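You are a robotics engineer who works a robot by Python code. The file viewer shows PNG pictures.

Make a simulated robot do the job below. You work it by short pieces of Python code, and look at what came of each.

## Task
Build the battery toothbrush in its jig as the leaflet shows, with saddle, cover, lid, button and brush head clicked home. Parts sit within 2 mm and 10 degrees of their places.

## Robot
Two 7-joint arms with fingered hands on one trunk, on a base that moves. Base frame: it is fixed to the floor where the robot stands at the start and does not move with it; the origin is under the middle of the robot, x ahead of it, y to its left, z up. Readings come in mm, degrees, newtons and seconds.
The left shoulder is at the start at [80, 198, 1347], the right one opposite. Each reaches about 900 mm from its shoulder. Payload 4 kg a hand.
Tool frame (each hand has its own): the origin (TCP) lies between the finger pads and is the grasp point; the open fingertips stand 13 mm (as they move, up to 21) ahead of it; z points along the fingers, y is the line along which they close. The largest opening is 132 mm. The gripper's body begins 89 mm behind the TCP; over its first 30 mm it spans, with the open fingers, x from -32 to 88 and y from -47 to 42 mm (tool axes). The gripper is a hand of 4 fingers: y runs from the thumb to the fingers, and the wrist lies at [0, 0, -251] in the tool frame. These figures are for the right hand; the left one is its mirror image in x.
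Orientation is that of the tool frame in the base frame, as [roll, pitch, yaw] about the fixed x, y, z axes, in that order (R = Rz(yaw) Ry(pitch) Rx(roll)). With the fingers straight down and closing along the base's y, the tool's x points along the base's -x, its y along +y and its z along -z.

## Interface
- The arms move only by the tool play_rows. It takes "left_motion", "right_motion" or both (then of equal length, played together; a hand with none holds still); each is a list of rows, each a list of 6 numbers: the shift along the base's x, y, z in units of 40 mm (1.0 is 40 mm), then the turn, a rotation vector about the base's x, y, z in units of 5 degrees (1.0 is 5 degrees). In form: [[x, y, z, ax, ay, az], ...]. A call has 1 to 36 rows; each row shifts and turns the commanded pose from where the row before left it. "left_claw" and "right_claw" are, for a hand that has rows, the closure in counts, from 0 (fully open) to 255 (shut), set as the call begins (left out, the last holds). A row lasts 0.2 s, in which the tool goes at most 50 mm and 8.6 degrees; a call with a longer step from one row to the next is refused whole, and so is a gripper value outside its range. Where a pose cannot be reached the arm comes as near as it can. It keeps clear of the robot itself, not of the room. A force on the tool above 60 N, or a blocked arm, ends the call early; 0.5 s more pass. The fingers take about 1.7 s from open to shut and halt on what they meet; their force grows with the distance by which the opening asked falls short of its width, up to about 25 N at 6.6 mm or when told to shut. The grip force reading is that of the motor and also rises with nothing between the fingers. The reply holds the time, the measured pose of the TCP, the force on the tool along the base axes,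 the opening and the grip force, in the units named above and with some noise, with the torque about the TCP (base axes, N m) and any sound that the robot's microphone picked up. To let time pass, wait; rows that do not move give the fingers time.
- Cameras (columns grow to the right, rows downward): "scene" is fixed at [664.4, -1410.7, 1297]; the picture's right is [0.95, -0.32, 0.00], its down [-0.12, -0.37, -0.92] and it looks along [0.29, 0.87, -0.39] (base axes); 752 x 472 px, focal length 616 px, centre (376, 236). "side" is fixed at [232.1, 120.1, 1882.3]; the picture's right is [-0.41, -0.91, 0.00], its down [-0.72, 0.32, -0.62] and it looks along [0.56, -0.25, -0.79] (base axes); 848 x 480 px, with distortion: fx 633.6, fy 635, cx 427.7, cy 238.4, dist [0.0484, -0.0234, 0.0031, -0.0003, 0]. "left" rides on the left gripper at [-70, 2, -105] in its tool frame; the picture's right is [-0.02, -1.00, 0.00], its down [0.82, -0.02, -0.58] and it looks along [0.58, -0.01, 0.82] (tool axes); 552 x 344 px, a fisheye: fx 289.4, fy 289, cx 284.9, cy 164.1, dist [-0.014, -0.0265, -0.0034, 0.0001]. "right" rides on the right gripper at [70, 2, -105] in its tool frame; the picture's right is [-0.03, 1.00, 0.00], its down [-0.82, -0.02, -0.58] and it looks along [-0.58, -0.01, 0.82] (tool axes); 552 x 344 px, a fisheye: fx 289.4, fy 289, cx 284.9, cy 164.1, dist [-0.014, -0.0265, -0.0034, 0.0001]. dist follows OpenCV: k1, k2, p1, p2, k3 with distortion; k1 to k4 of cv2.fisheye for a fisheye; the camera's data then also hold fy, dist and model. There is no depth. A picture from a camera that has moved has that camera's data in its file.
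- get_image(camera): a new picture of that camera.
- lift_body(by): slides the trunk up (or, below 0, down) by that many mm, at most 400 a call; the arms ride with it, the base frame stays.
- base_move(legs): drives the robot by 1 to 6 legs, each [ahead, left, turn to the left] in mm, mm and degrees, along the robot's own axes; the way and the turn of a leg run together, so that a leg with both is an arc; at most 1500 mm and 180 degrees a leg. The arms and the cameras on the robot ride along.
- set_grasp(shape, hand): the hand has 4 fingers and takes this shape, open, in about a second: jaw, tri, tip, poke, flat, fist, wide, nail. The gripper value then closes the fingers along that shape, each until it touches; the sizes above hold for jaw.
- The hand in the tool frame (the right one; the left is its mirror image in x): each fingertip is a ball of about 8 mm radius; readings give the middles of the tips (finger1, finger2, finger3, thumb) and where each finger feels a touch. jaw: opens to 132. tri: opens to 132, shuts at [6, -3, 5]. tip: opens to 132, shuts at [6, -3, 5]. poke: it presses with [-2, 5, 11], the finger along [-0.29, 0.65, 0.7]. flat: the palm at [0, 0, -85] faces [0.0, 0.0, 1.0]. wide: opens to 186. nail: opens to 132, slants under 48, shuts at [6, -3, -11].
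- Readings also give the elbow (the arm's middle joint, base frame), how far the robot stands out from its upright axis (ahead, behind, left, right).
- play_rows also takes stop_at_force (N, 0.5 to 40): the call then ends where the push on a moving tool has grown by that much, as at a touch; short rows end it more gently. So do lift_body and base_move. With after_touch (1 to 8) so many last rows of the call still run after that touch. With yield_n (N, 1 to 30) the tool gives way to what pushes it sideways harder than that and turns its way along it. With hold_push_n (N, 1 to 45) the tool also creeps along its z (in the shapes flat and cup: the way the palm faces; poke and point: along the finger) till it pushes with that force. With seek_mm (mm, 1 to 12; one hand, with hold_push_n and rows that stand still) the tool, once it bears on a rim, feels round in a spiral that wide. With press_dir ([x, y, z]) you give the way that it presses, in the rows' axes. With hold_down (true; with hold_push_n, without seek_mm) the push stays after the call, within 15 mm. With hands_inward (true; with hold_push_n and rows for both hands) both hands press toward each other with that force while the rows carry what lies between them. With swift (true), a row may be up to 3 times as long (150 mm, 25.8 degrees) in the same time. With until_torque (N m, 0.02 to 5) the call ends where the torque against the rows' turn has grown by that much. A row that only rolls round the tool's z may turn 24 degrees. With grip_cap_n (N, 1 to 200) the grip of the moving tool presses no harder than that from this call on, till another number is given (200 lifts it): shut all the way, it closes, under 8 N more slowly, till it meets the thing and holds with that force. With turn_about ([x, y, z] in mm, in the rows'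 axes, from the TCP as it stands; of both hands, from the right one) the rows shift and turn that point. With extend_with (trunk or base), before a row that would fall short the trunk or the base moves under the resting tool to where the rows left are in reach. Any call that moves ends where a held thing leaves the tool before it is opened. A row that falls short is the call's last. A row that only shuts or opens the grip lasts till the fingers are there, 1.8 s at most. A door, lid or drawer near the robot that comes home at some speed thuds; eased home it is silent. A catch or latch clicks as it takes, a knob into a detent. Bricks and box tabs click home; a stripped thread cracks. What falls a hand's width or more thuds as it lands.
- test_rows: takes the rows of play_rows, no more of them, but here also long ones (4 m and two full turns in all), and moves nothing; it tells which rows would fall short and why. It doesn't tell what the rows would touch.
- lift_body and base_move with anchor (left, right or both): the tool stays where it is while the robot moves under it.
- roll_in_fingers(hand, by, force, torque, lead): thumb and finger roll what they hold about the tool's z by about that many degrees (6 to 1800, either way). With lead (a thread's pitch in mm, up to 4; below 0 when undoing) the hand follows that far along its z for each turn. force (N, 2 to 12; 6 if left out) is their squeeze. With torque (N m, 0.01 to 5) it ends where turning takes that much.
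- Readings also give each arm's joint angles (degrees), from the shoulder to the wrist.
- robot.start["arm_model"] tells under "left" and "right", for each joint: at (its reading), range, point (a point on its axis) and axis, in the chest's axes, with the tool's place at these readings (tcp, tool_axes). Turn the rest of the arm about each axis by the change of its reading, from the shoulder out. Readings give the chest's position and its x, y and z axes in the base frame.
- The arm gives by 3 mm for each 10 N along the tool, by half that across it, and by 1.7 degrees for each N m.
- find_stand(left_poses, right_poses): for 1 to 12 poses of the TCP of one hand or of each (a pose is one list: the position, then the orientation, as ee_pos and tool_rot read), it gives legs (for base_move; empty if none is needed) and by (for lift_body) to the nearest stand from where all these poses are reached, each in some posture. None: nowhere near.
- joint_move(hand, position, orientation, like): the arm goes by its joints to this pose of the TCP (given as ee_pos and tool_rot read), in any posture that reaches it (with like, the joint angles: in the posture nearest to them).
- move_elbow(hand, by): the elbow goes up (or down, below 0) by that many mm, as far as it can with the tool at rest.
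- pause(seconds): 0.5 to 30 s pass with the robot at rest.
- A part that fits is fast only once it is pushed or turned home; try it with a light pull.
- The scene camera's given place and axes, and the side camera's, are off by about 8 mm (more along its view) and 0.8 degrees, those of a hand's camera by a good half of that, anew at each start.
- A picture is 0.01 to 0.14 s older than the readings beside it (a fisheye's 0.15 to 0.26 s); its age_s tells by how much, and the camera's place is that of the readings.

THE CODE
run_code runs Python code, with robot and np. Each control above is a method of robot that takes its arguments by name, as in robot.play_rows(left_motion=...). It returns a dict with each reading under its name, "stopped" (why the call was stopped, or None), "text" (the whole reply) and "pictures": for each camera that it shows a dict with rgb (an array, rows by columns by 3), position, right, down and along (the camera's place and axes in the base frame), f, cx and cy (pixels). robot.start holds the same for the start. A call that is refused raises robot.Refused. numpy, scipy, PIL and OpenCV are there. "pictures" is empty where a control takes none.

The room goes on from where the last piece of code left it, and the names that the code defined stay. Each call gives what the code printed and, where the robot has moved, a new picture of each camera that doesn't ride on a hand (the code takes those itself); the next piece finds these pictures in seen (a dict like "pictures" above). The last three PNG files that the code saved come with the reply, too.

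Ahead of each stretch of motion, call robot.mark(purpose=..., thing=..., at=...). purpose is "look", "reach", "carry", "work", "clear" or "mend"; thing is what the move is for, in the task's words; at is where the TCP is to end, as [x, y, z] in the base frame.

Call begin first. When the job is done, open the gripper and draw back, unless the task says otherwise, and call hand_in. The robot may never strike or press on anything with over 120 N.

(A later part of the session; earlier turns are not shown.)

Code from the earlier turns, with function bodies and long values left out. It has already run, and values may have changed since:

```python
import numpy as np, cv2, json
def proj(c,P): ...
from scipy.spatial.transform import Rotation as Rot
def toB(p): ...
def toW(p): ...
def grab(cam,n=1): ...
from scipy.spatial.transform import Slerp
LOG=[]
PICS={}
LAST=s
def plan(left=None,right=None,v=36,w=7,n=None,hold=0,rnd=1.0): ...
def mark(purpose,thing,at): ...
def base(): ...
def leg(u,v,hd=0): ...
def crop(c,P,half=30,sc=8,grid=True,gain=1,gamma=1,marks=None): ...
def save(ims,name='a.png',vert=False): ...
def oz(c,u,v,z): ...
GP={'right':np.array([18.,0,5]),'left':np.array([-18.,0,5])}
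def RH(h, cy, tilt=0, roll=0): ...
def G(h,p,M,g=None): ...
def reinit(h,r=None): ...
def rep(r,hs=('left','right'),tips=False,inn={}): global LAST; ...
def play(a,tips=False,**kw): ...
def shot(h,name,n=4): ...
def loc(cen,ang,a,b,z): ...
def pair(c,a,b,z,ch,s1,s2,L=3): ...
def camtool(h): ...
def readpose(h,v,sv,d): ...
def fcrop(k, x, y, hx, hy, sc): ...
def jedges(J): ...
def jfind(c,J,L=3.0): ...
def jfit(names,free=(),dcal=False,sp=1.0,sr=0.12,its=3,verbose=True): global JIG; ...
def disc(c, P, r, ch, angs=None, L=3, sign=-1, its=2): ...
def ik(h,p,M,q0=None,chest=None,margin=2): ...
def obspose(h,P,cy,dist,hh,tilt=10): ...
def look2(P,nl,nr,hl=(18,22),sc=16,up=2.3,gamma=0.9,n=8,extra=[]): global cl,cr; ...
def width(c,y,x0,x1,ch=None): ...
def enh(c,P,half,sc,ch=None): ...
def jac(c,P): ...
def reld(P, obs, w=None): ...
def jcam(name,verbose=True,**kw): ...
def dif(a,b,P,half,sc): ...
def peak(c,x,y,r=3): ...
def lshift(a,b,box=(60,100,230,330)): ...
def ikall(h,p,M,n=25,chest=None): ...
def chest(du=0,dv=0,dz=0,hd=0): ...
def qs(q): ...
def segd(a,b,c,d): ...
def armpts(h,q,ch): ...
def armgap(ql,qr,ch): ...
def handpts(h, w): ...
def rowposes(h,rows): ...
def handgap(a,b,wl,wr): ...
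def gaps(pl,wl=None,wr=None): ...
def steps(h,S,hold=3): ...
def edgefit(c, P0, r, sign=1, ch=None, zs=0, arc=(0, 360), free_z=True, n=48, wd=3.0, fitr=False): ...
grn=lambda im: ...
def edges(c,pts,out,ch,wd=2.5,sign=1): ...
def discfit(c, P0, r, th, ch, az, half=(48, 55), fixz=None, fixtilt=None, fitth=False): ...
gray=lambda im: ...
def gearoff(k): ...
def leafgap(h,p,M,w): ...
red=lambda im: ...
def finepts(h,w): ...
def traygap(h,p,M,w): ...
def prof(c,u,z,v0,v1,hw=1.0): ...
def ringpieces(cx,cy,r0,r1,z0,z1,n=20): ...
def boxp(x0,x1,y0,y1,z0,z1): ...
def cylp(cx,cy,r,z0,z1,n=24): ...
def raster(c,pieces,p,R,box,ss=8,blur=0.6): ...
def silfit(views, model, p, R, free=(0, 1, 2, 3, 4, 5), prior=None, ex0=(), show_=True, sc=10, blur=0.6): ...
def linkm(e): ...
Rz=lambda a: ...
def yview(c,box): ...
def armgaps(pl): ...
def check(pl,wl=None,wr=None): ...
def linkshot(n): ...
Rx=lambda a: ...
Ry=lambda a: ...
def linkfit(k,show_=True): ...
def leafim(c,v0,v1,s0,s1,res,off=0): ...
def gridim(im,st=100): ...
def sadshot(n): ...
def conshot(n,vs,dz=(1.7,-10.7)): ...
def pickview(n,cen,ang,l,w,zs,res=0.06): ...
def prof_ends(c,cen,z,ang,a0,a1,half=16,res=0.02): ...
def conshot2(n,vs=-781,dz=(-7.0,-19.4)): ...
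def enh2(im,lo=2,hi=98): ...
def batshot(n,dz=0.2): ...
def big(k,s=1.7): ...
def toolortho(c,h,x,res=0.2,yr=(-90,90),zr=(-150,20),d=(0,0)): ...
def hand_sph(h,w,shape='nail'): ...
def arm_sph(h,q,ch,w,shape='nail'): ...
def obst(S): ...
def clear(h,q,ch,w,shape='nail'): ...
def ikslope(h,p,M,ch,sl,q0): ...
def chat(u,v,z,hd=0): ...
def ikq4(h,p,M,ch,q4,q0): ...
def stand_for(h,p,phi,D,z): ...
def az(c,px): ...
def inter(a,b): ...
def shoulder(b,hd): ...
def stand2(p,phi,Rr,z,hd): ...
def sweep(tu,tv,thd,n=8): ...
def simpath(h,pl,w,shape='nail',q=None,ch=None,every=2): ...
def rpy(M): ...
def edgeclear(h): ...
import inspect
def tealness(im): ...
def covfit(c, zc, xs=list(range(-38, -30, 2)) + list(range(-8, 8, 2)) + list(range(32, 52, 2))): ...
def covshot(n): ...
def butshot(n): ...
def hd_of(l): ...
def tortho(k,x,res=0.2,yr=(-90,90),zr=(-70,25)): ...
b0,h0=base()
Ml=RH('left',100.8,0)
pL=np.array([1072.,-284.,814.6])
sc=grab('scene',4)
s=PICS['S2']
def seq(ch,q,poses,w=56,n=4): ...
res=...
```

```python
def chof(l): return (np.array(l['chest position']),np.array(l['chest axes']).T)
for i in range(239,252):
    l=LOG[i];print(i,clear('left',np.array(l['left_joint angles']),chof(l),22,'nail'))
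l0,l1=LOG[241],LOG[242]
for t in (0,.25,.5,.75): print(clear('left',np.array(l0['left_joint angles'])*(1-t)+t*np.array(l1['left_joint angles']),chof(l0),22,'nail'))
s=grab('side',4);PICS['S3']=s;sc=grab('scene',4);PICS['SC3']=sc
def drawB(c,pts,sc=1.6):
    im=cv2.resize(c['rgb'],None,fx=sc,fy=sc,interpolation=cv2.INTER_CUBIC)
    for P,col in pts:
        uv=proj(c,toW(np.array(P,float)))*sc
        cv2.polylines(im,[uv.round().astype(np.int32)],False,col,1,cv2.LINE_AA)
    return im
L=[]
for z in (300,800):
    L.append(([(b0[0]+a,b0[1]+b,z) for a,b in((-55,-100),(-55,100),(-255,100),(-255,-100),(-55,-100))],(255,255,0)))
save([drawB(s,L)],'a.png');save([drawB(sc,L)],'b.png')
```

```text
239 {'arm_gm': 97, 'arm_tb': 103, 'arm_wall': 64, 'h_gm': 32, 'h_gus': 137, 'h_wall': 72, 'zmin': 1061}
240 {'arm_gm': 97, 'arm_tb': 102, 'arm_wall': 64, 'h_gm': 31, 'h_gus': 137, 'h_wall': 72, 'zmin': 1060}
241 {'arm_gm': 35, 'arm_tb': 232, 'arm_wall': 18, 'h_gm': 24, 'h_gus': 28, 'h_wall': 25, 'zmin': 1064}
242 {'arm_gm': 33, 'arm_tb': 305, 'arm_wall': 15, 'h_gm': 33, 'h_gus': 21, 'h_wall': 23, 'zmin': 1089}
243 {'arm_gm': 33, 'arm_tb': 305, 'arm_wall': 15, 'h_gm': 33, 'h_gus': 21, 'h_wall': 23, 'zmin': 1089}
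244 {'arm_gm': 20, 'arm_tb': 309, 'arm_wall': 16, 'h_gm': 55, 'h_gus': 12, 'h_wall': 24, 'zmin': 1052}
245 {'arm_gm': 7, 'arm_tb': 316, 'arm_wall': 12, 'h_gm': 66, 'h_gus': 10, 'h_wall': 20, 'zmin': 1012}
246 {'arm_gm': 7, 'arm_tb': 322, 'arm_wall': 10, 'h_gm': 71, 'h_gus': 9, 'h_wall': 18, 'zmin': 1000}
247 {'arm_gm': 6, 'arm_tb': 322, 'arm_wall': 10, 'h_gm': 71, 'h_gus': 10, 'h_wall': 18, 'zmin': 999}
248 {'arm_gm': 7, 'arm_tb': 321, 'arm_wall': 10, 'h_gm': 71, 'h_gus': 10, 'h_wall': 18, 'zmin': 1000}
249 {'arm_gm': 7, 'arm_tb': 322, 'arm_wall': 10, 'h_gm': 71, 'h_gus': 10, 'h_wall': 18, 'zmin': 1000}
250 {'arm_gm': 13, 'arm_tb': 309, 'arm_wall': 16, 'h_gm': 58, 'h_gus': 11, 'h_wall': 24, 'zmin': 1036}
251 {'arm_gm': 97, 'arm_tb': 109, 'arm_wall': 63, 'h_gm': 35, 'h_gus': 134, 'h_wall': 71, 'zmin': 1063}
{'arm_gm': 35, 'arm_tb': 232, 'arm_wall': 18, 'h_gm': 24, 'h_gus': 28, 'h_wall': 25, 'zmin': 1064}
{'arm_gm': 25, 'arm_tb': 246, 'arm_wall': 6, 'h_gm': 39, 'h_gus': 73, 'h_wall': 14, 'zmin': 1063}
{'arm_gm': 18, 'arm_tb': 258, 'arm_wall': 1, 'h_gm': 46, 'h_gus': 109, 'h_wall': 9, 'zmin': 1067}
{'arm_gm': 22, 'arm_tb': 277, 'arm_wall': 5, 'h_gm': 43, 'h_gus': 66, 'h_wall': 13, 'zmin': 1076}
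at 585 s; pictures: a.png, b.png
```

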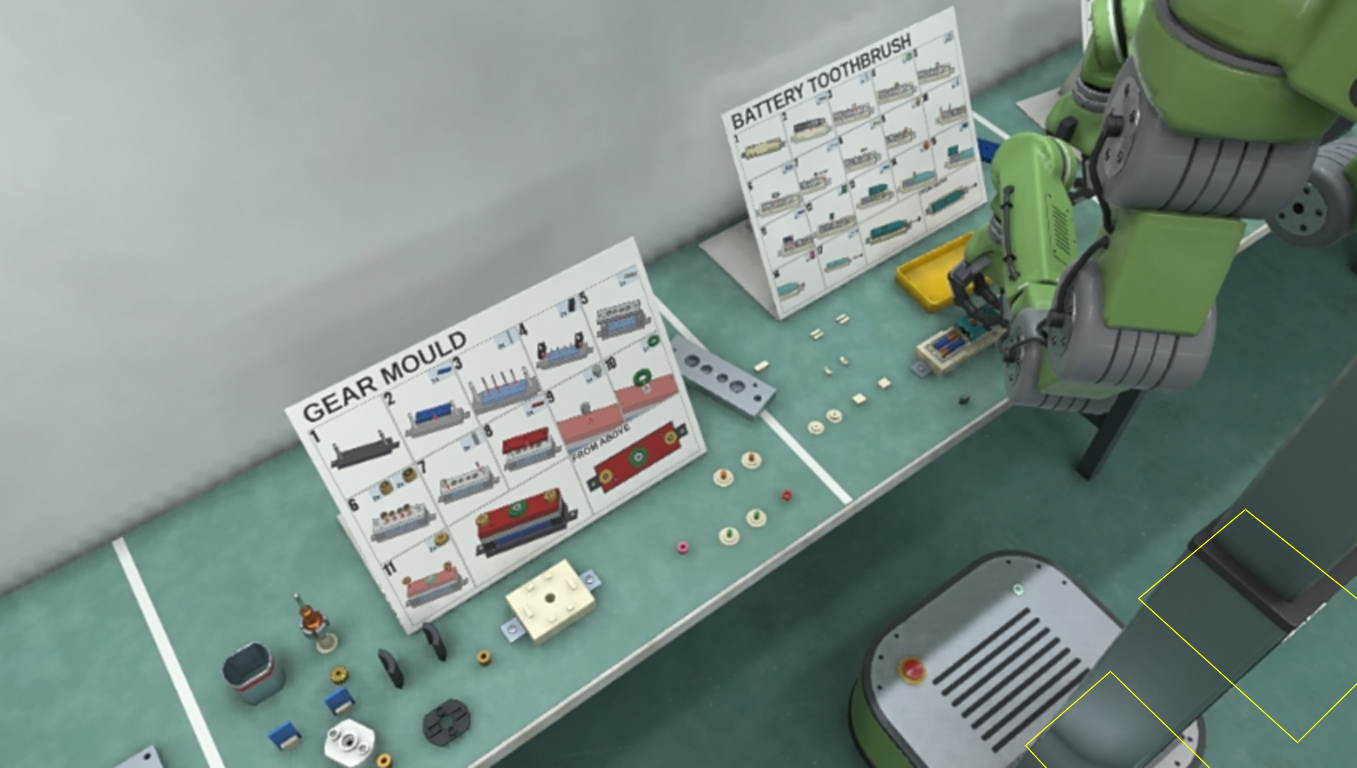

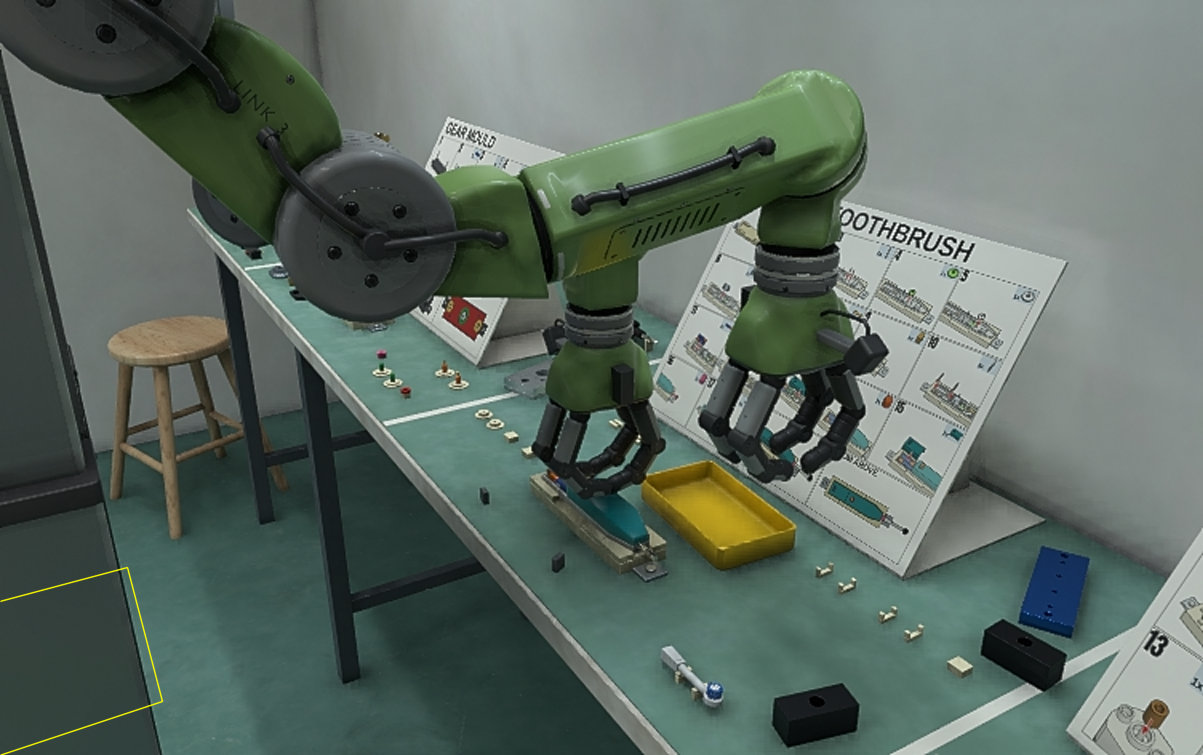

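```python
def third(S):
    P=S[:,:3];d=np.array([150,0,261.]);Ln=np.linalg.norm(d);d/=Ln
    s=np.clip((P-[905,0,800])@d,0,Ln);Q=np.array([905,0,800.])+s[:,None]*d;Q[:,1]=np.clip(P[:,1],-1650,-1215)
    return (np.linalg.norm(P-Q,axis=1)-S[:,3]).min()
def trip(bu,bv,hd,pe=(960,-525,907.)):
    rel=Rot.from_euler('z',h0-hd,degrees=True).as_matrix()@(np.array(pe)-[bu,bv,0])+[b0[0],b0[1],0]
    Mpre=RH('left',90+h0-hd,0)
    pl=plan(left=[(np.array([764,-805,885.]),RH('left',91,0)),(np.array([762,-560,900.]),RH('left',100,0)),(np.array([700,-385,907.]),RH('left',108,0)),(rel,Mpre)],hold=0)
    q=None
    for p,M in rowposes('left',pl['left_motion']): q,e=ik('left',p,M,q)
    print('pre',rel.round(),qs(q))
    lg=leg(bu,bv,hd);o=[]
    for t in np.linspace(0,1,11):
        th=np.radians(lg[2])*t;a=np.radians(h0)+th/2;d=np.array([[np.cos(a),-np.sin(a)],[np.sin(a),np.cos(a)]])@np.array(lg[:2])*t*np.sinc(th/2/np.pi)
        ch=chest(d[0],d[1],0,np.degrees(th));cl=clear('left',q,ch,131,'jaw');qr=np.array(LAST['right_joint angles']);cr=clear('right',qr,ch,10)
        S,H,P=arm_sph('right',qr,ch,10)
        o.append((armpts('left',q,ch)[-1].round(),min(cl['arm_gm'],cl['arm_tb'],cl['h_gm']),P[-1].round(),min(cr['arm_tb'],cr['h_gm']),round(min(third(S),third(H)))))
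    for x in o[::2]: print('  ',x)
    q2,out=seq(ch,q,[(np.array(pe),RH('left',90,0)),(np.array([1050,-500,900.]),RH('left',90,0)),(np.array([1068,-430,895.]),RH('left',92,0)),(np.array([1068,-284,875.]),Ml),(pL,Ml)],n=3)
    for c_,e in out: print('   ',c_,round(e,1))
    print(qs(q2));return pl
pl=trip(640,-880,-25)
```

```text
pre [ 567. -310.  907.]   77  -41   53   88  137  124  -95
   (array([ 567., -310.,  907.]), 204, array([ 822., -999.,  933.]), 140, 219)
   (array([ 653., -340.,  907.]), 129, array([  847., -1048.,   933.]), 117, 164)
   (array([ 735., -377.,  907.]), 58, array([  868., -1099.,   933.]), 113, 110)
   (array([ 814., -420.,  907.]), -5, array([  884., -1151.,   933.]), 137, 66)
   (array([ 889., -471.,  907.]), 45, array([  895., -1205.,   933.]), 180, 40)
   (array([ 959., -527.,  907.]), 45, array([  902., -1259.,   933.]), 227, 32)
    {'arm_gm': 110, 'arm_tb': 119, 'arm_wall': 104, 'h_gm': 43, 'h_gus': 116, 'h_wall': 89, 'zmin': 1065} 0.0
    {'arm_gm': 107, 'arm_tb': 105, 'arm_wall': 74, 'h_gm': 55, 'h_gus': 116, 'h_wall': 59, 'zmin': 1063} 0.0
    {'arm_gm': 110, 'arm_tb': 96, 'arm_wall': 44, 'h_gm': 70, 'h_gus': 123, 'h_wall': 29, 'zmin': 1062} 0.0
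    {'arm_gm': 97, 'arm_tb': 102, 'arm_wall': 38, 'h_gm': 74, 'h_gus': 107, 'h_wall': 23, 'zmin': 1063} 0.0
    {'arm_gm': 87, 'arm_tb': 108, 'arm_wall': 32, 'h_gm': 63, 'h_gus': 95, 'h_wall': 17, 'zmin': 1064} 0.0
    {'arm_gm': 81, 'arm_tb': 114, 'arm_wall': 26, 'h_gm': 58, 'h_gus': 87, 'h_wall': 11, 'zmin': 1066} 0.0
    {'arm_gm': 58, 'arm_tb': 120, 'arm_wall': 26, 'h_gm': 56, 'h_gus': 53, 'h_wall': 10, 'zmin': 1070} 0.0
    {'arm_gm': 43, 'arm_tb': 134, 'arm_wall': 26, 'h_gm': 56, 'h_gus': 19, 'h_wall': 9, 'zmin': 1078} 0.0
    {'arm_gm': 43, 'arm_tb': 160, 'arm_wall': 26, 'h_gm': 54, 'h_gus': 22, 'h_wall': 9, 'zmin': 1078} 0.0
    {'arm_gm': 33, 'arm_tb': 158, 'arm_wall': 25, 'h_gm': 52, 'h_gus': 20, 'h_wall': 8, 'zmin': 1058} 0.0
    {'arm_gm': 25, 'arm_tb': 157, 'arm_wall': 23, 'h_gm': 51, 'h_gus': 18, 'h_wall': 6, 'zmin': 1038} 0.0
    {'arm_gm': 21, 'arm_tb': 160, 'arm_wall': 22, 'h_gm': 54, 'h_gus': 16, 'h_wall': 5, 'zmin': 1018} 0.0
  83   44    1   24  157   81  -71
at 585 s; pictures: none, as the robot has not moved
```

```python
for k,v in PICS.items():
    if k[0]=='R' and 'position' in v and v.get('cam')=='right':
        p=toB(v['position'])
        if p[1]<-1080: print(k,p.round(),toB(v['along']).round(2))
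c=shot('left','L171',4)
save([crop(c,(280,320),(90,30),7)],'a.png')
```

```text
R84 [  770. -1102.   962.] [ 0.41  0.44 -0.8 ]
R85 [  770. -1102.   962.] [ 0.41  0.44 -0.8 ]
R115 [  891. -1128.   918.] [ 0.02  0.62 -0.78]
R116 [  893. -1131.   909.] [ 0.02  0.62 -0.78]
R117 [  892. -1131.   907.] [ 0.02  0.62 -0.78]
R118 [  893. -1131.   917.] [ 0.02  0.62 -0.78]
crop origin 190 290 scale 7
at 585 s; pictures: a.png
```

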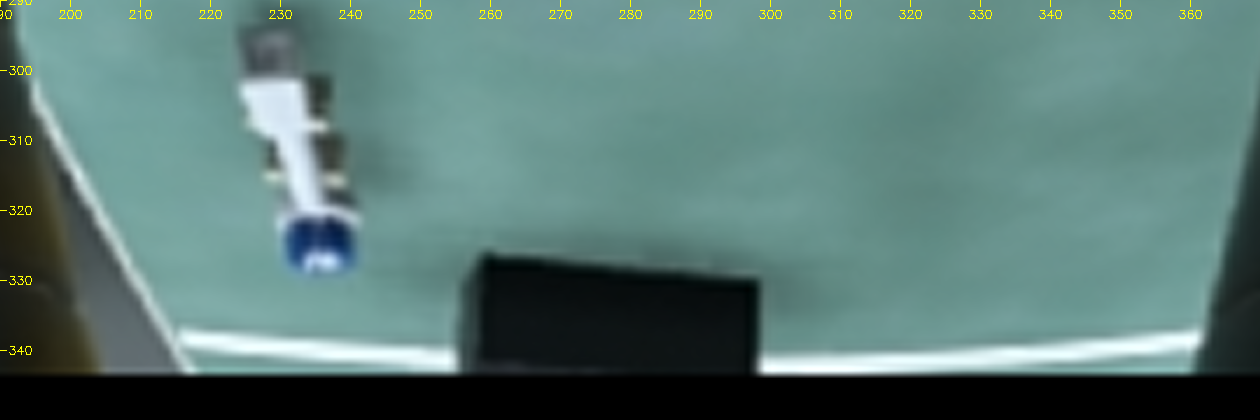

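```python
s0=dict(robot.start['pictures']['side']);s0['rgbf']=s0['rgb'].astype(np.float32)
save([crop(s0,(740,90),(108,90),5,marks=[(np.array([[902,-1259,800.],[895,-1205,800],[902,-1259,930]]),(255,0,0))])],'a.png')
```

```text
crop origin 632 0 scale 5
at 585 s; pictures: a.png
```

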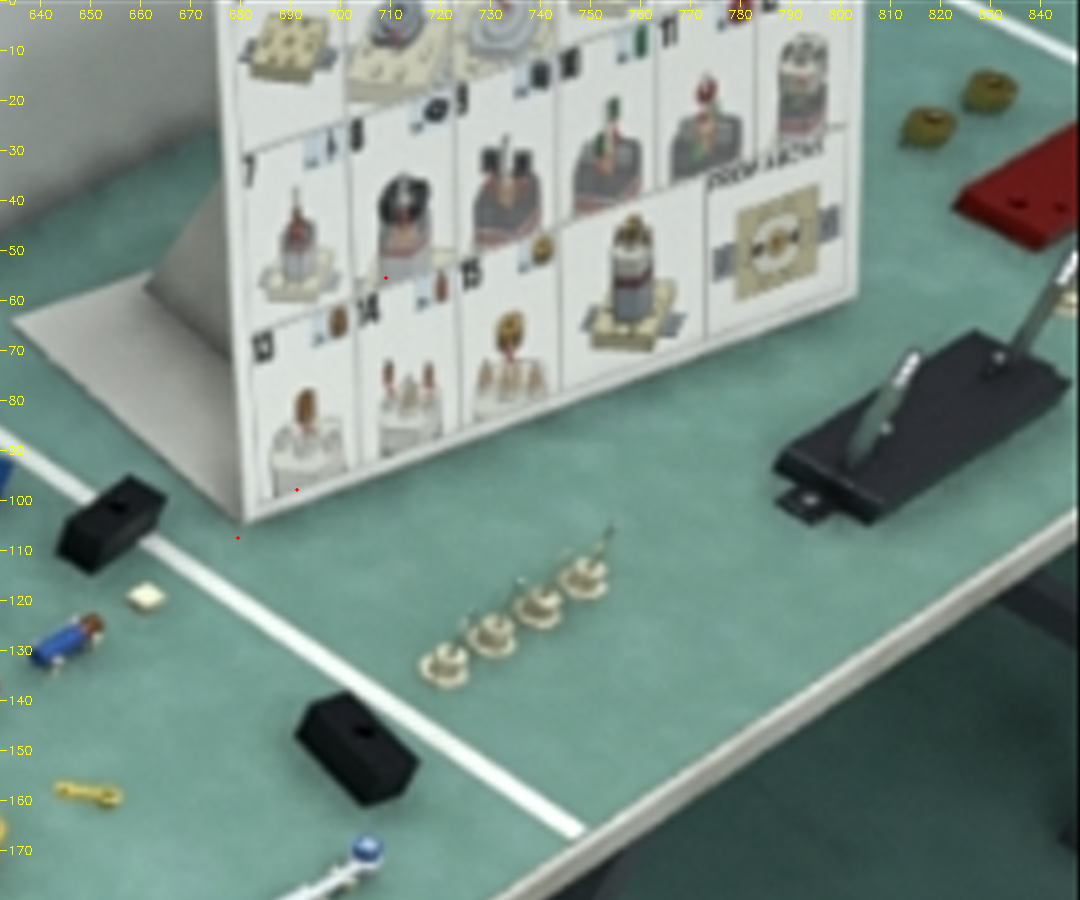

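```python
def third(S,u0=893):
    P=S[:,:3];d=np.array([150,0,261.]);Ln=np.linalg.norm(d);d/=Ln
    s=np.clip((P-[u0,0,800])@d,0,Ln*1.2);Q=np.array([u0,0,800.])+s[:,None]*d;Q[:,1]=np.clip(P[:,1],-1650,-1212)
    return (np.linalg.norm(P-Q,axis=1)-S[:,3]).min()
def legchests(lg,n=13):
    for t in np.linspace(0,1,n):
        th=np.radians(lg[2])*t;a=np.radians(h0)+th/2;d=np.array([[np.cos(a),-np.sin(a)],[np.sin(a),np.cos(a)]])@np.array(lg[:2])*t*np.sinc(th/2/np.pi)
        yield chest(d[0],d[1],0,np.degrees(th))
qr=np.array(LAST['right_joint angles'])
for (bu,bv,hd) in ((640,-880,-25),(630,-870,-30),(640,-872,-30),(635,-862,-35)):
    lg=leg(bu,bv,hd);chs=list(legchests(lg))
    rc=min(min(third(arm_sph('right',qr,ch,10)[1]),third(arm_sph('right',qr,ch,10)[0])) for ch in chs)
    q2,out=seq(chs[-1],np.array([77,-38,53,88,137,124,-80.]),[(np.array([980,-530,907.]),RH('left',90,0)),(np.array([1068,-430,895.]),RH('left',92,0)),(np.array([1068,-284,875.]),Ml),(pL,Ml)],n=2)
    print((bu,bv,hd),'right',round(rc),'lid',out[-1],qs(q2))
    for pe in ((985,-530,907.),(1000,-545,907.),(1020,-545,907.)):
      for cyf in (90,130,160):
        rel=Rot.from_euler('z',h0-hd,degrees=True).as_matrix()@(np.array(pe)-[bu,bv,0])+[b0[0],b0[1],0]
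        q,e=ik('left',rel,RH('left',cyf+h0-hd,0),np.array([70,-36,50,88,137,124,-70.]))
        cl=[clear('left',q,ch,3,'nail') for ch in chs]
        print('   ',pe,cyf,rel.round(),qs(q),min(min(c_['h_gm'],c_['arm_gm'],c_['arm_tb']) for c_ in cl),cl[-1]['h_gm'])
```

```text
(640, -880, -25) right 21 lid ({'arm_gm': 21, 'arm_tb': 160, 'arm_wall': 22, 'h_gm': 54, 'h_gus': 16, 'h_wall': 5, 'zmin': 1018}, np.float64(0.000477906375549619))   83   44    0   24  157   81  -71
    (985, -530, 907.0) 90 [ 592. -304.  907.]   72  -38   53   86  137  124  -90 11 43
    (985, -530, 907.0) 130 [ 592. -304.  907.]   72  -36   48   89  135  127  -52 9 43
    (985, -530, 907.0) 160 [ 592. -304.  907.]   72  -33   44   92  134  128  -23 8 31
    (1000, -545, 907.0) 90 [ 612. -312.  907.]   68  -38   52   86  136  124  -86 11 28
    (1000, -545, 907.0) 130 [ 612. -312.  907.]   68  -35   47   90  135  127  -48 6 23
    (1000, -545, 907.0) 160 [ 612. -312.  907.]   68  -33   43   92  134  129  -19 5 11
    (1020, -545, 907.0) 90 [ 630. -303.  907.]   65  -35   52   83  136  125  -84 -3 28
    (1020, -545, 907.0) 130 [ 630. -303.  907.]   65  -32   47   87  135  127  -45 -3 13
    (1020, -545, 907.0) 160 [ 630. -303.  907.]   65  -30   43   90  134  129  -16 -3 1
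(630, -870, -30) right 56 lid ({'arm_gm': 23, 'arm_tb': 161, 'arm_wall': 22, 'h_gm': 54, 'h_gus': 16, 'h_wall': 5, 'zmin': 1018}, np.float64(0.0007682882321070716))   89   47   -3   22  158   79  -70
    (985, -530, 907.0) 90 [ 565. -295.  907.]   78  -38   53   85  137  124  -91 6 42
    (985, -530, 907.0) 130 [ 565. -295.  907.]   78  -35   48   89  135  127  -53 3 43
    (985, -530, 907.0) 160 [ 565. -295.  907.]   78  -33   44   92  134  128  -24 7 31
    (1000, -545, 907.0) 90 [ 585. -301.  907.]   74  -38   52   86  137  124  -87 14 27
    (1000, -545, 907.0) 130 [ 585. -301.  907.]   74  -35   47   89  135  127  -49 8 23
    (1000, -545, 907.0) 160 [ 585. -301.  907.]   74  -33   43   92  134  129  -20 3 11
    (1020, -545, 907.0) 90 [ 603. -291.  907.]   71  -35   52   83  136  125  -85 -1 27
    (1020, -545, 907.0) 130 [ 603. -291.  907.]   71  -32   47   87  135  127  -46 -8 12
    (1020, -545, 907.0) 160 [ 603. -291.  907.]   71  -30   43   90  134  129  -17 -5 1
(640, -872, -30) right 49 lid ({'arm_gm': 22, 'arm_tb': 155, 'arm_wall': 22, 'h_gm': 54, 'h_gus': 16, 'h_wall': 5, 'zmin': 1018}, np.float64(0.00045054866235799343))   90   44    1   24  157   81  -72
    (985, -530, 907.0) 90 [ 555. -299.  907.]   80  -39   53   86  137  124  -93 8 42
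    (985, -530, 907.0) 130 [ 555. -299.  907.]   80  -37   48   90  135  126  -54 4 43
    (985, -530, 907.0) 160 [ 555. -299.  907.]   80  -34   44   92  134  128  -26 7 31
    (1000, -545, 907.0) 90 [ 576. -304.  907.]   75  -39   53   86  137  124  -89 14 27
    (1000, -545, 907.0) 130 [ 576. -304.  907.]   75  -36   47   90  135  127  -50 11 23
    (1000, -545, 907.0) 160 [ 576. -304.  907.]   75  -34   44   93  134  128  -21 6 11
    (1020, -545, 907.0) 90 [ 593. -294.  907.]   73  -36   52   84  136  125  -86 2 27
    (1020, -545, 907.0) 130 [ 593. -294.  907.]   73  -33   47   88  135  127  -48 -5 12
    (1020, -545, 907.0) 160 [ 593. -294.  907.]   73  -31   43   91  134  129  -19 -8 1
(635, -862, -35) right 73 lid ({'arm_gm': 24, 'arm_tb': 155, 'arm_wall': 22, 'h_gm': 54, 'h_gus': 16, 'h_wall': 5, 'zmin': 1018}, np.float64(0.0005950804147079334))   96   46   -1   23  157   80  -73
    (985, -530, 907.0) 90 [ 524. -294.  907.]   86  -39   53   86  137  124  -95 11 42
    (985, -530, 907.0) 130 [ 524. -294.  907.]   86  -37   48   89  135  126  -56 4 43
    (985, -530, 907.0) 160 [ 524. -294.  907.]   86  -34   44   92  134  128  -27 2 30
    (1000, -545, 907.0) 90 [ 545. -298.  907.]   82  -39   53   86  137  124  -90 6 27
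    (1000, -545, 907.0) 130 [ 545. -298.  907.]   82  -37   48   90  135  126  -52 6 23
    (1000, -545, 907.0) 160 [ 545. -298.  907.]   82  -34   44   93  134  128  -23 7 11
    (1020, -545, 907.0) 90 [ 561. -287.  907.]   79  -36   52   84  136  125  -88 2 27
    (1020, -545, 907.0) 130 [ 561. -287.  907.]   79  -34   47   88  135  127  -49 -2 12
    (1020, -545, 907.0) 160 [ 561. -287.  907.]   79  -31   43   91  134  129  -20 -9 0
at 585 s; pictures: none, as the robot has not moved
```

```python
def mklegs(stands):
    c,h=base();c=c[:2].copy();L=[]
    for u,v,hd in stands:
        d=np.array([u,v])-c;th=np.radians(hd-h);a=np.radians(h)+th/2
        l=np.array([[np.cos(a),np.sin(a)],[-np.sin(a),np.cos(a)]])@d/np.sinc(th/2/np.pi);L.append([float(l[0]),float(l[1]),float(hd-h)]);c=np.array([u,v],float);h=hd
    return L
def chests(legs,n=9):
    c0,hh=base();d0=np.zeros(2);h=hh
    for lg in legs:
        for t in np.linspace(0,1,n):
            th=np.radians(lg[2])*t;a=np.radians(h)+th/2;d=d0+np.array([[np.cos(a),-np.sin(a)],[np.sin(a),np.cos(a)]])@np.array(lg[:2])*t*np.sinc(th/2/np.pi)
            yield chest(d[0],d[1],0,h-hh+np.degrees(th))
        d0=d;h+=lg[2]
def sweep2(legs,ql,wl,shl,show=True):
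    qr=np.array(LAST['right_joint angles'])
    for ch in chests(legs,6):
        cl=clear('left',ql,ch,wl,shl);S,H,P=arm_sph('right',qr,ch,10);cr=clear('right',qr,ch,10)
        print(toB(ch[0]).round(),armpts('left',ql,ch)[-1].round(),min(cl['arm_gm'],cl['arm_tb'],cl['h_gm']),cl['h_wall'],'R',P[-1].round(),min(cr['arm_tb'],cr['h_gm']),round(min(third(S),third(H))))
bu,bv,hd=637,-871,-30
legs=mklegs([(520,-868,-30),(bu,bv,hd)]);print(legs)
pe=np.array([1020,-505,907.])
rel=Rot.from_euler('z',h0-hd,degrees=True).as_matrix()@(pe-[bu,bv,0])+[b0[0],b0[1],0];Mpre=RH('left',90+h0-hd,0)
pl=plan(left=[(np.array([764,-805,885.]),RH('left',91,0)),(np.array([768,-570,895.]),RH('left',100,0)),(np.array([712,-380,903.]),RH('left',110,0)),(rel,Mpre)],hold=0)
check(pl,wl=130);q=simpath('left',pl,130,'jaw');print(rel)
sweep2(legs,q,131,'jaw')
```

```text
[[118.77360125661323, -73.9933692696515, -29.78862224744002], [102.82497224277932, 55.90192378864668, 0.0]]
21 rows; every row is in reach
 hands 93 arms (187, '  77  -30   52   79  136  125  -91', '   6  -35   63   73  135  127  -51')
  left tray 25.2 leaf 70
0 [ 764. -815.  853.]  -43  -13   31   76  141  117    5 0.0 {'arm_gm': 378, 'arm_tb': 260, 'arm_wall': 328, 'h_gm': 108, 'h_gus': 461, 'h_wall': 295, 'zmin': 1032}
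2 [ 765. -777.  884.]  -38  -20   37   83  137  124   -3 0.0 {'arm_gm': 375, 'arm_tb': 277, 'arm_wall': 329, 'h_gm': 123, 'h_gus': 426, 'h_wall': 294, 'zmin': 1045}
4 [ 766. -709.  889.]  -28  -28   40   89  136  125  -11 0.0 {'arm_gm': 341, 'arm_tb': 278, 'arm_wall': 328, 'h_gm': 124, 'h_gus': 368, 'h_wall': 292, 'zmin': 1048}
6 [ 767. -640.  892.]  -15  -34   41   93  136  125  -21 0.0 {'arm_gm': 288, 'arm_tb': 278, 'arm_wall': 327, 'h_gm': 124, 'h_gus': 314, 'h_wall': 290, 'zmin': 1052}
8 [ 765. -571.  895.]    0  -37   43   94  137  124  -33 0.0 {'arm_gm': 243, 'arm_tb': 283, 'arm_wall': 329, 'h_gm': 129, 'h_gus': 264, 'h_wall': 292, 'zmin': 1056}
10 [ 749. -504.  898.]   15  -39   45   94  137  124  -45 0.0 {'arm_gm': 221, 'arm_tb': 311, 'arm_wall': 345, 'h_gm': 88, 'h_gus': 221, 'h_wall': 308, 'zmin': 1059}
12 [ 729. -438.  901.]   31  -39   47   92  137  124  -57 0.0 {'arm_gm': 219, 'arm_tb': 351, 'arm_wall': 365, 'h_gm': 70, 'h_gus': 199, 'h_wall': 328, 'zmin': 1061}
14 [ 702. -376.  903.]   45  -37   49   88  136  125  -68 0.0 {'arm_gm': 240, 'arm_tb': 401, 'arm_wall': 392, 'h_gm': 85, 'h_gus': 203, 'h_wall': 355, 'zmin': 1062}
16 [ 654. -328.  905.]   59  -36   50   86  136  125  -78 0.0 {'arm_gm': 283, 'arm_tb': 460, 'arm_wall': 440, 'h_gm': 128, 'h_gus': 244, 'h_wall': 404, 'zmin': 1064}
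18 [ 602. -282.  906.]   72  -33   52   82  136  125  -87 0.0 {'arm_gm': 328, 'arm_tb': 475, 'arm_wall': 492, 'h_gm': 175, 'h_gus': 300, 'h_wall': 457, 'zmin': 1065}
20 [ 576. -259.  907.]   77  -30   52   79  136  125  -91 0.0 {'arm_gm': 351, 'arm_tb': 485, 'arm_wall': 518, 'h_gm': 198, 'h_gus': 330, 'h_wall': 483, 'zmin': 1066}
[ 576.25 -258.85  907.  ]
[ 426. -767. 1427.] [ 576. -259.  907.] 198 483 R [ 822. -999.  933.] 140 211
[ 448. -783. 1427.] [ 651. -294.  907.] 132 407 R [  819. -1055.   933.] 142 163
[ 469. -802. 1427.] [ 722. -337.  907.] 69 335 R [  810. -1111.   933.] 164 131
[ 488. -823. 1427.] [ 787. -386.  907.] 12 269 R [  795. -1166.   933.] 205 126
[ 505. -846. 1427.] [ 848. -443.  907.] 16 209 R [  774. -1219.   933.] 256 132
[ 519. -871. 1427.] [ 902. -505.  907.] 44 157 R [  748. -1269.   933.] 311 155
[ 519. -871. 1427.] [ 902. -505.  907.] 44 157 R [  748. -1269.   933.] 311 155
[ 542. -871. 1427.] [ 925. -505.  907.] 31 133 R [  771. -1270.   933.] 298 135
[ 566. -872. 1427.] [ 949. -506.  907.] 24 110 R [  795. -1270.   933.] 287 114
[ 589. -873. 1427.] [ 972. -507.  907.] 27 86 R [  818. -1271.   933.] 275 94
[ 613. -873. 1427.] [ 996. -507.  907.] 38 63 R [  841. -1271.   933.] 264 74
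[ 636. -874. 1427.] [1019. -508.  907.] 52 40 R [  865. -1272.   933.] 253 54
at 585 s; pictures: scene, side
```

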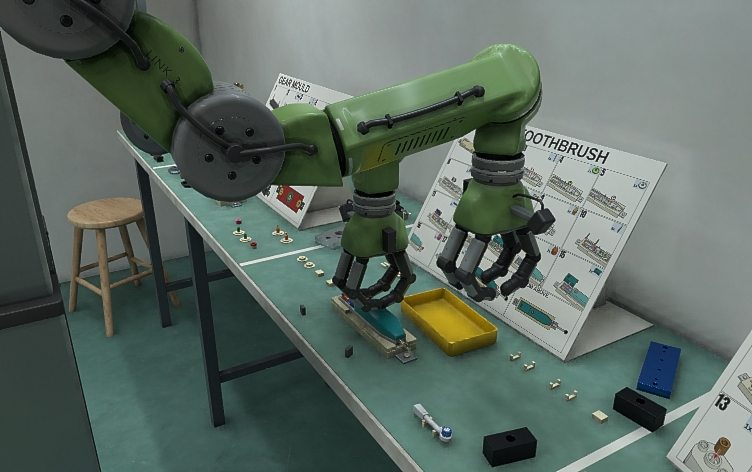

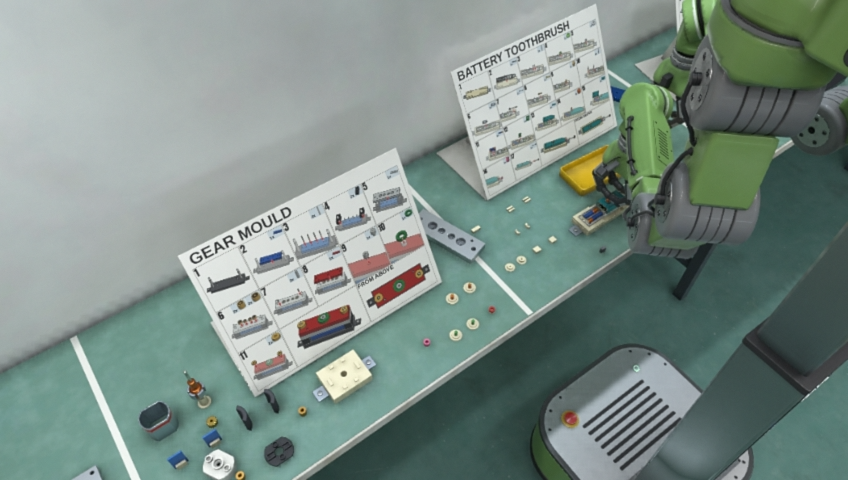

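```python
legs=mklegs([(465,-868,-30),(bu,bv,hd)])
pe=np.array([1020,-513,907.])
rel=Rot.from_euler('z',h0-hd,degrees=True).as_matrix()@(pe-[bu,bv,0])+[b0[0],b0[1],0]
pl=plan(left=[(np.array([765,-810,890.]),RH('left',91,0)),(np.array([783,-570,895.]),RH('left',100,0)),(np.array([735,-385,903.]),RH('left',110,0)),(rel,Mpre)],hold=1)
check(pl,wl=130);q=simpath('left',pl,130,'jaw',every=3);sweep2(legs,q,131,'jaw')
rows=[list(x) for x in pl['left_motion']];rows[0][2]+=5/40;rows[2][2]-=5/40
```

```text
22 rows; every row is in reach
 hands 92 arms (186, '  76  -31   52   80  136  125  -90', '   6  -35   63   73  135  127  -51')
  left tray 25.7 leaf 53
0 [ 765. -816.  853.]  -43  -12   31   76  141  117    5 0.0 {'arm_gm': 378, 'arm_tb': 260, 'arm_wall': 328, 'h_gm': 108, 'h_gus': 462, 'h_wall': 294, 'zmin': 1032}
3 [ 769. -750.  891.]  -34  -23   39   85  136  126   -7 0.0 {'arm_gm': 371, 'arm_tb': 276, 'arm_wall': 324, 'h_gm': 122, 'h_gus': 400, 'h_wall': 289, 'zmin': 1048}
6 [ 777. -644.  893.]  -15  -32   42   91  136  125  -21 0.0 {'arm_gm': 285, 'arm_tb': 270, 'arm_wall': 317, 'h_gm': 115, 'h_gus': 310, 'h_wall': 280, 'zmin': 1052}
9 [ 775. -539.  896.]    7  -35   44   91  136  125  -38 0.0 {'arm_gm': 218, 'arm_tb': 280, 'arm_wall': 319, 'h_gm': 110, 'h_gus': 231, 'h_wall': 282, 'zmin': 1056}
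12 [ 748. -436.  901.]   29  -36   47   89  136  125  -55 0.0 {'arm_gm': 203, 'arm_tb': 337, 'arm_wall': 346, 'h_gm': 53, 'h_gus': 181, 'h_wall': 309, 'zmin': 1060}
15 [ 693. -352.  904.]   49  -35   49   86  136  125  -70 0.0 {'arm_gm': 249, 'arm_tb': 421, 'arm_wall': 401, 'h_gm': 94, 'h_gus': 208, 'h_wall': 365, 'zmin': 1063}
18 [ 608. -287.  906.]   70  -34   52   82  136  125  -86 0.0 {'arm_gm': 323, 'arm_tb': 473, 'arm_wall': 486, 'h_gm': 169, 'h_gus': 293, 'h_wall': 451, 'zmin': 1065}
21 [ 580. -266.  907.]   76  -31   52   80  136  125  -90 0.0 {'arm_gm': 347, 'arm_tb': 483, 'arm_wall': 514, 'h_gm': 195, 'h_gus': 324, 'h_wall': 479, 'zmin': 1066}
[ 426. -767. 1427.] [ 580. -266.  907.] 194 479 R [ 822. -999.  933.] 140 211
[ 438. -786. 1427.] [ 643. -304.  907.] 138 414 R [  808. -1058.   933.] 152 168
[ 447. -806. 1427.] [ 702. -348.  907.] 86 354 R [  788. -1115.   933.] 183 146
[ 455. -827. 1427.] [ 756. -398.  907.] 40 300 R [  761. -1169.   933.] 230 151
[ 461. -849. 1427.] [ 804. -453.  907.] 27 253 R [  730. -1221.   933.] 286 171
[ 464. -871. 1427.] [ 847. -513.  907.] 88 212 R [  693. -1269.   933.] 344 203
[ 464. -871. 1427.] [ 847. -513.  907.] 88 212 R [  693. -1269.   933.] 344 203
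[ 498. -871. 1427.] [ 881. -513.  907.] 63 177 R [  727. -1270.   933.] 323 173
[ 533. -872. 1427.] [ 916. -514.  907.] 43 143 R [  762. -1270.   933.] 304 143
[ 567. -873. 1427.] [ 950. -515.  907.] 33 108 R [  796. -1271.   933.] 286 113
[ 602. -873. 1427.] [ 985. -515.  907.] 39 74 R [  830. -1271.   933.] 269 83
[ 636. -874. 1427.] [1019. -516.  907.] 58 40 R [  865. -1272.   933.] 253 54
at 585 s; pictures: scene, side
```

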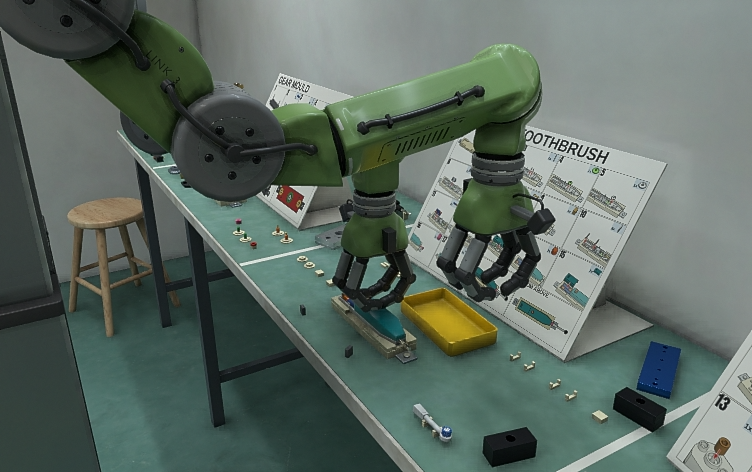

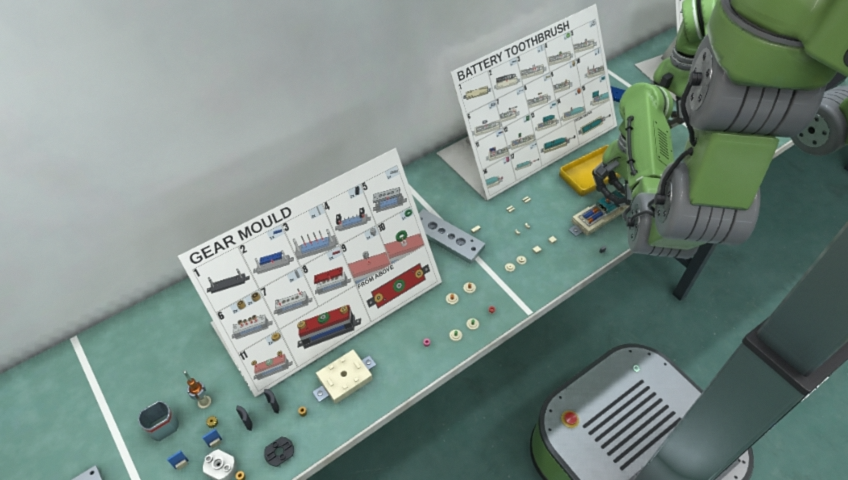

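```python
mark('reach','lid',(1072,-284,815))
GP['left']=np.array([0,0,0.])
r=play({'left_motion':rows},left_claw=0)
assert not r['stopped']
r=robot.set_grasp(shape='jaw',hand='left');rep(r,[])
r=robot.base_move(legs=legs[:1]);rep(r,[])
for h in('left','right'): reinit(h,r)
rep(r);print(base())
legs2=mklegs([(bu,bv,hd)]);print(legs2);sweep2(legs2,np.array(LAST['left_joint angles']),131,'jaw')
```

```text
t 589.8 stopped None ['stops so far: 1']
  left G [ 581.01 -265.18  907.53] ypr [-60.4   0.1  -0.4] inn [0.9, 0.7, 0.6] F [-0.1 -0.5  0.1] T [-0.02 -0.01  0.  ] w 131.0 g 0.1 q [ 76 -31  51  80 136 126 -91] touch None
t 590.7 stopped None ['stops so far: 1']
t 593.1 stopped None ['stops so far: 1']
t 593.1 stopped None ['stops so far: 1']
  left G [ 846.07 -510.35  907.26] ypr [-89.8   0.1   0.1] inn None F [-0.3 -0.3  0.2] T [0.05 0.02 0.  ] w 131.0 g 0.0 q [ 76 -31  51  81 136 126 -91] touch None
  right G [  686.64 -1281.51   934.97] ypr [-119.4    0.2    0.1] inn None F [ 0.6 -0.3 -0.4] T [ 0.02 -0.01  0.  ] w 9.4 g 0.1 q [  6 -36  64  73 136 126 -51] touch None
(array([ 464.37, -867.1 , 1426.3 ]), np.float64(-29.746417888585235))
[[151.63893032230442, 82.59937319677537, -0.25358211141476517]]
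[ 464. -867. 1426.] [ 845. -508.  907.] 88 214 R [  695. -1264.   932.] 339 200
[ 499. -868. 1426.] [ 880. -509.  907.] 62 179 R [  729. -1265.   932.] 319 171
[ 533. -869. 1426.] [ 914. -510.  907.] 40 144 R [  764. -1266.   932.] 300 141
[ 568. -869. 1426.] [ 949. -511.  907.] 29 109 R [  798. -1267.   932.] 282 112
[ 602. -870. 1426.] [ 984. -512.  907.] 36 74 R [  832. -1268.   932.] 266 82
[ 637. -871. 1426.] [1019. -513.  907.] 56 40 R [  866. -1269.   932.] 250 52
at 593 s; pictures: scene, side
```

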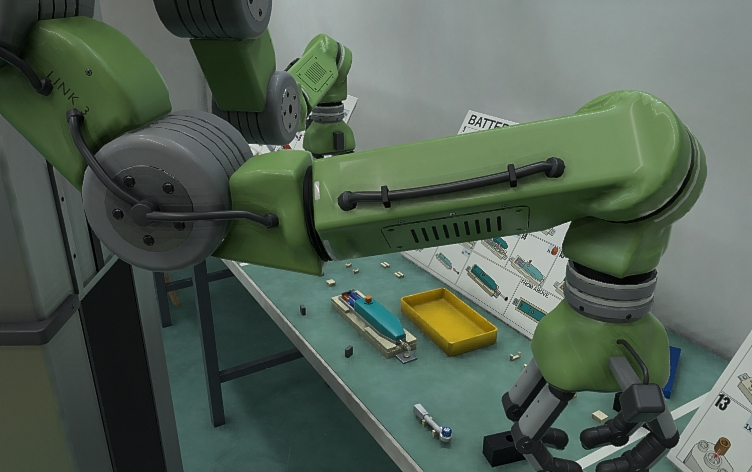

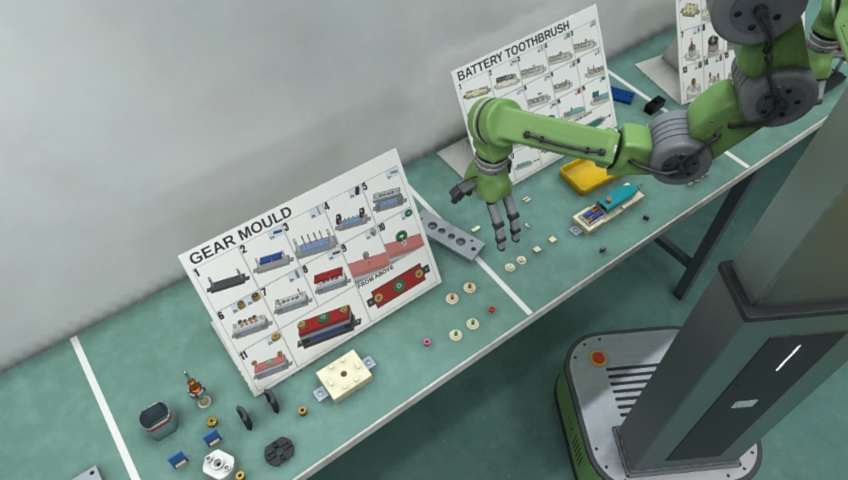

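```python
s=grab('side',3);sc=grab('scene',3)
b1,h1=base();Rb=Rot.from_euler('z',h1,degrees=True).as_matrix()
def body(a,b,z): return np.array([b1[0],b1[1],0])+Rb@np.array([a,b,z])
L=[]
for z in (330,800):
    L.append(([body(a,b,z) for a,b in((-55,-70),(-55,70),(-255,70),(-255,-70),(-55,-70))],(255,255,0)))
L.append(([body(-55,70,z) for z in (330,1200)],(255,0,0)));L.append(([body(-55,-70,z) for z in (330,1200)],(0,255,255)))
save([drawB(s,L)],'a.png');save([drawB(sc,L)],'b.png')
```

```text
at 593 s; pictures: a.png, b.png
```

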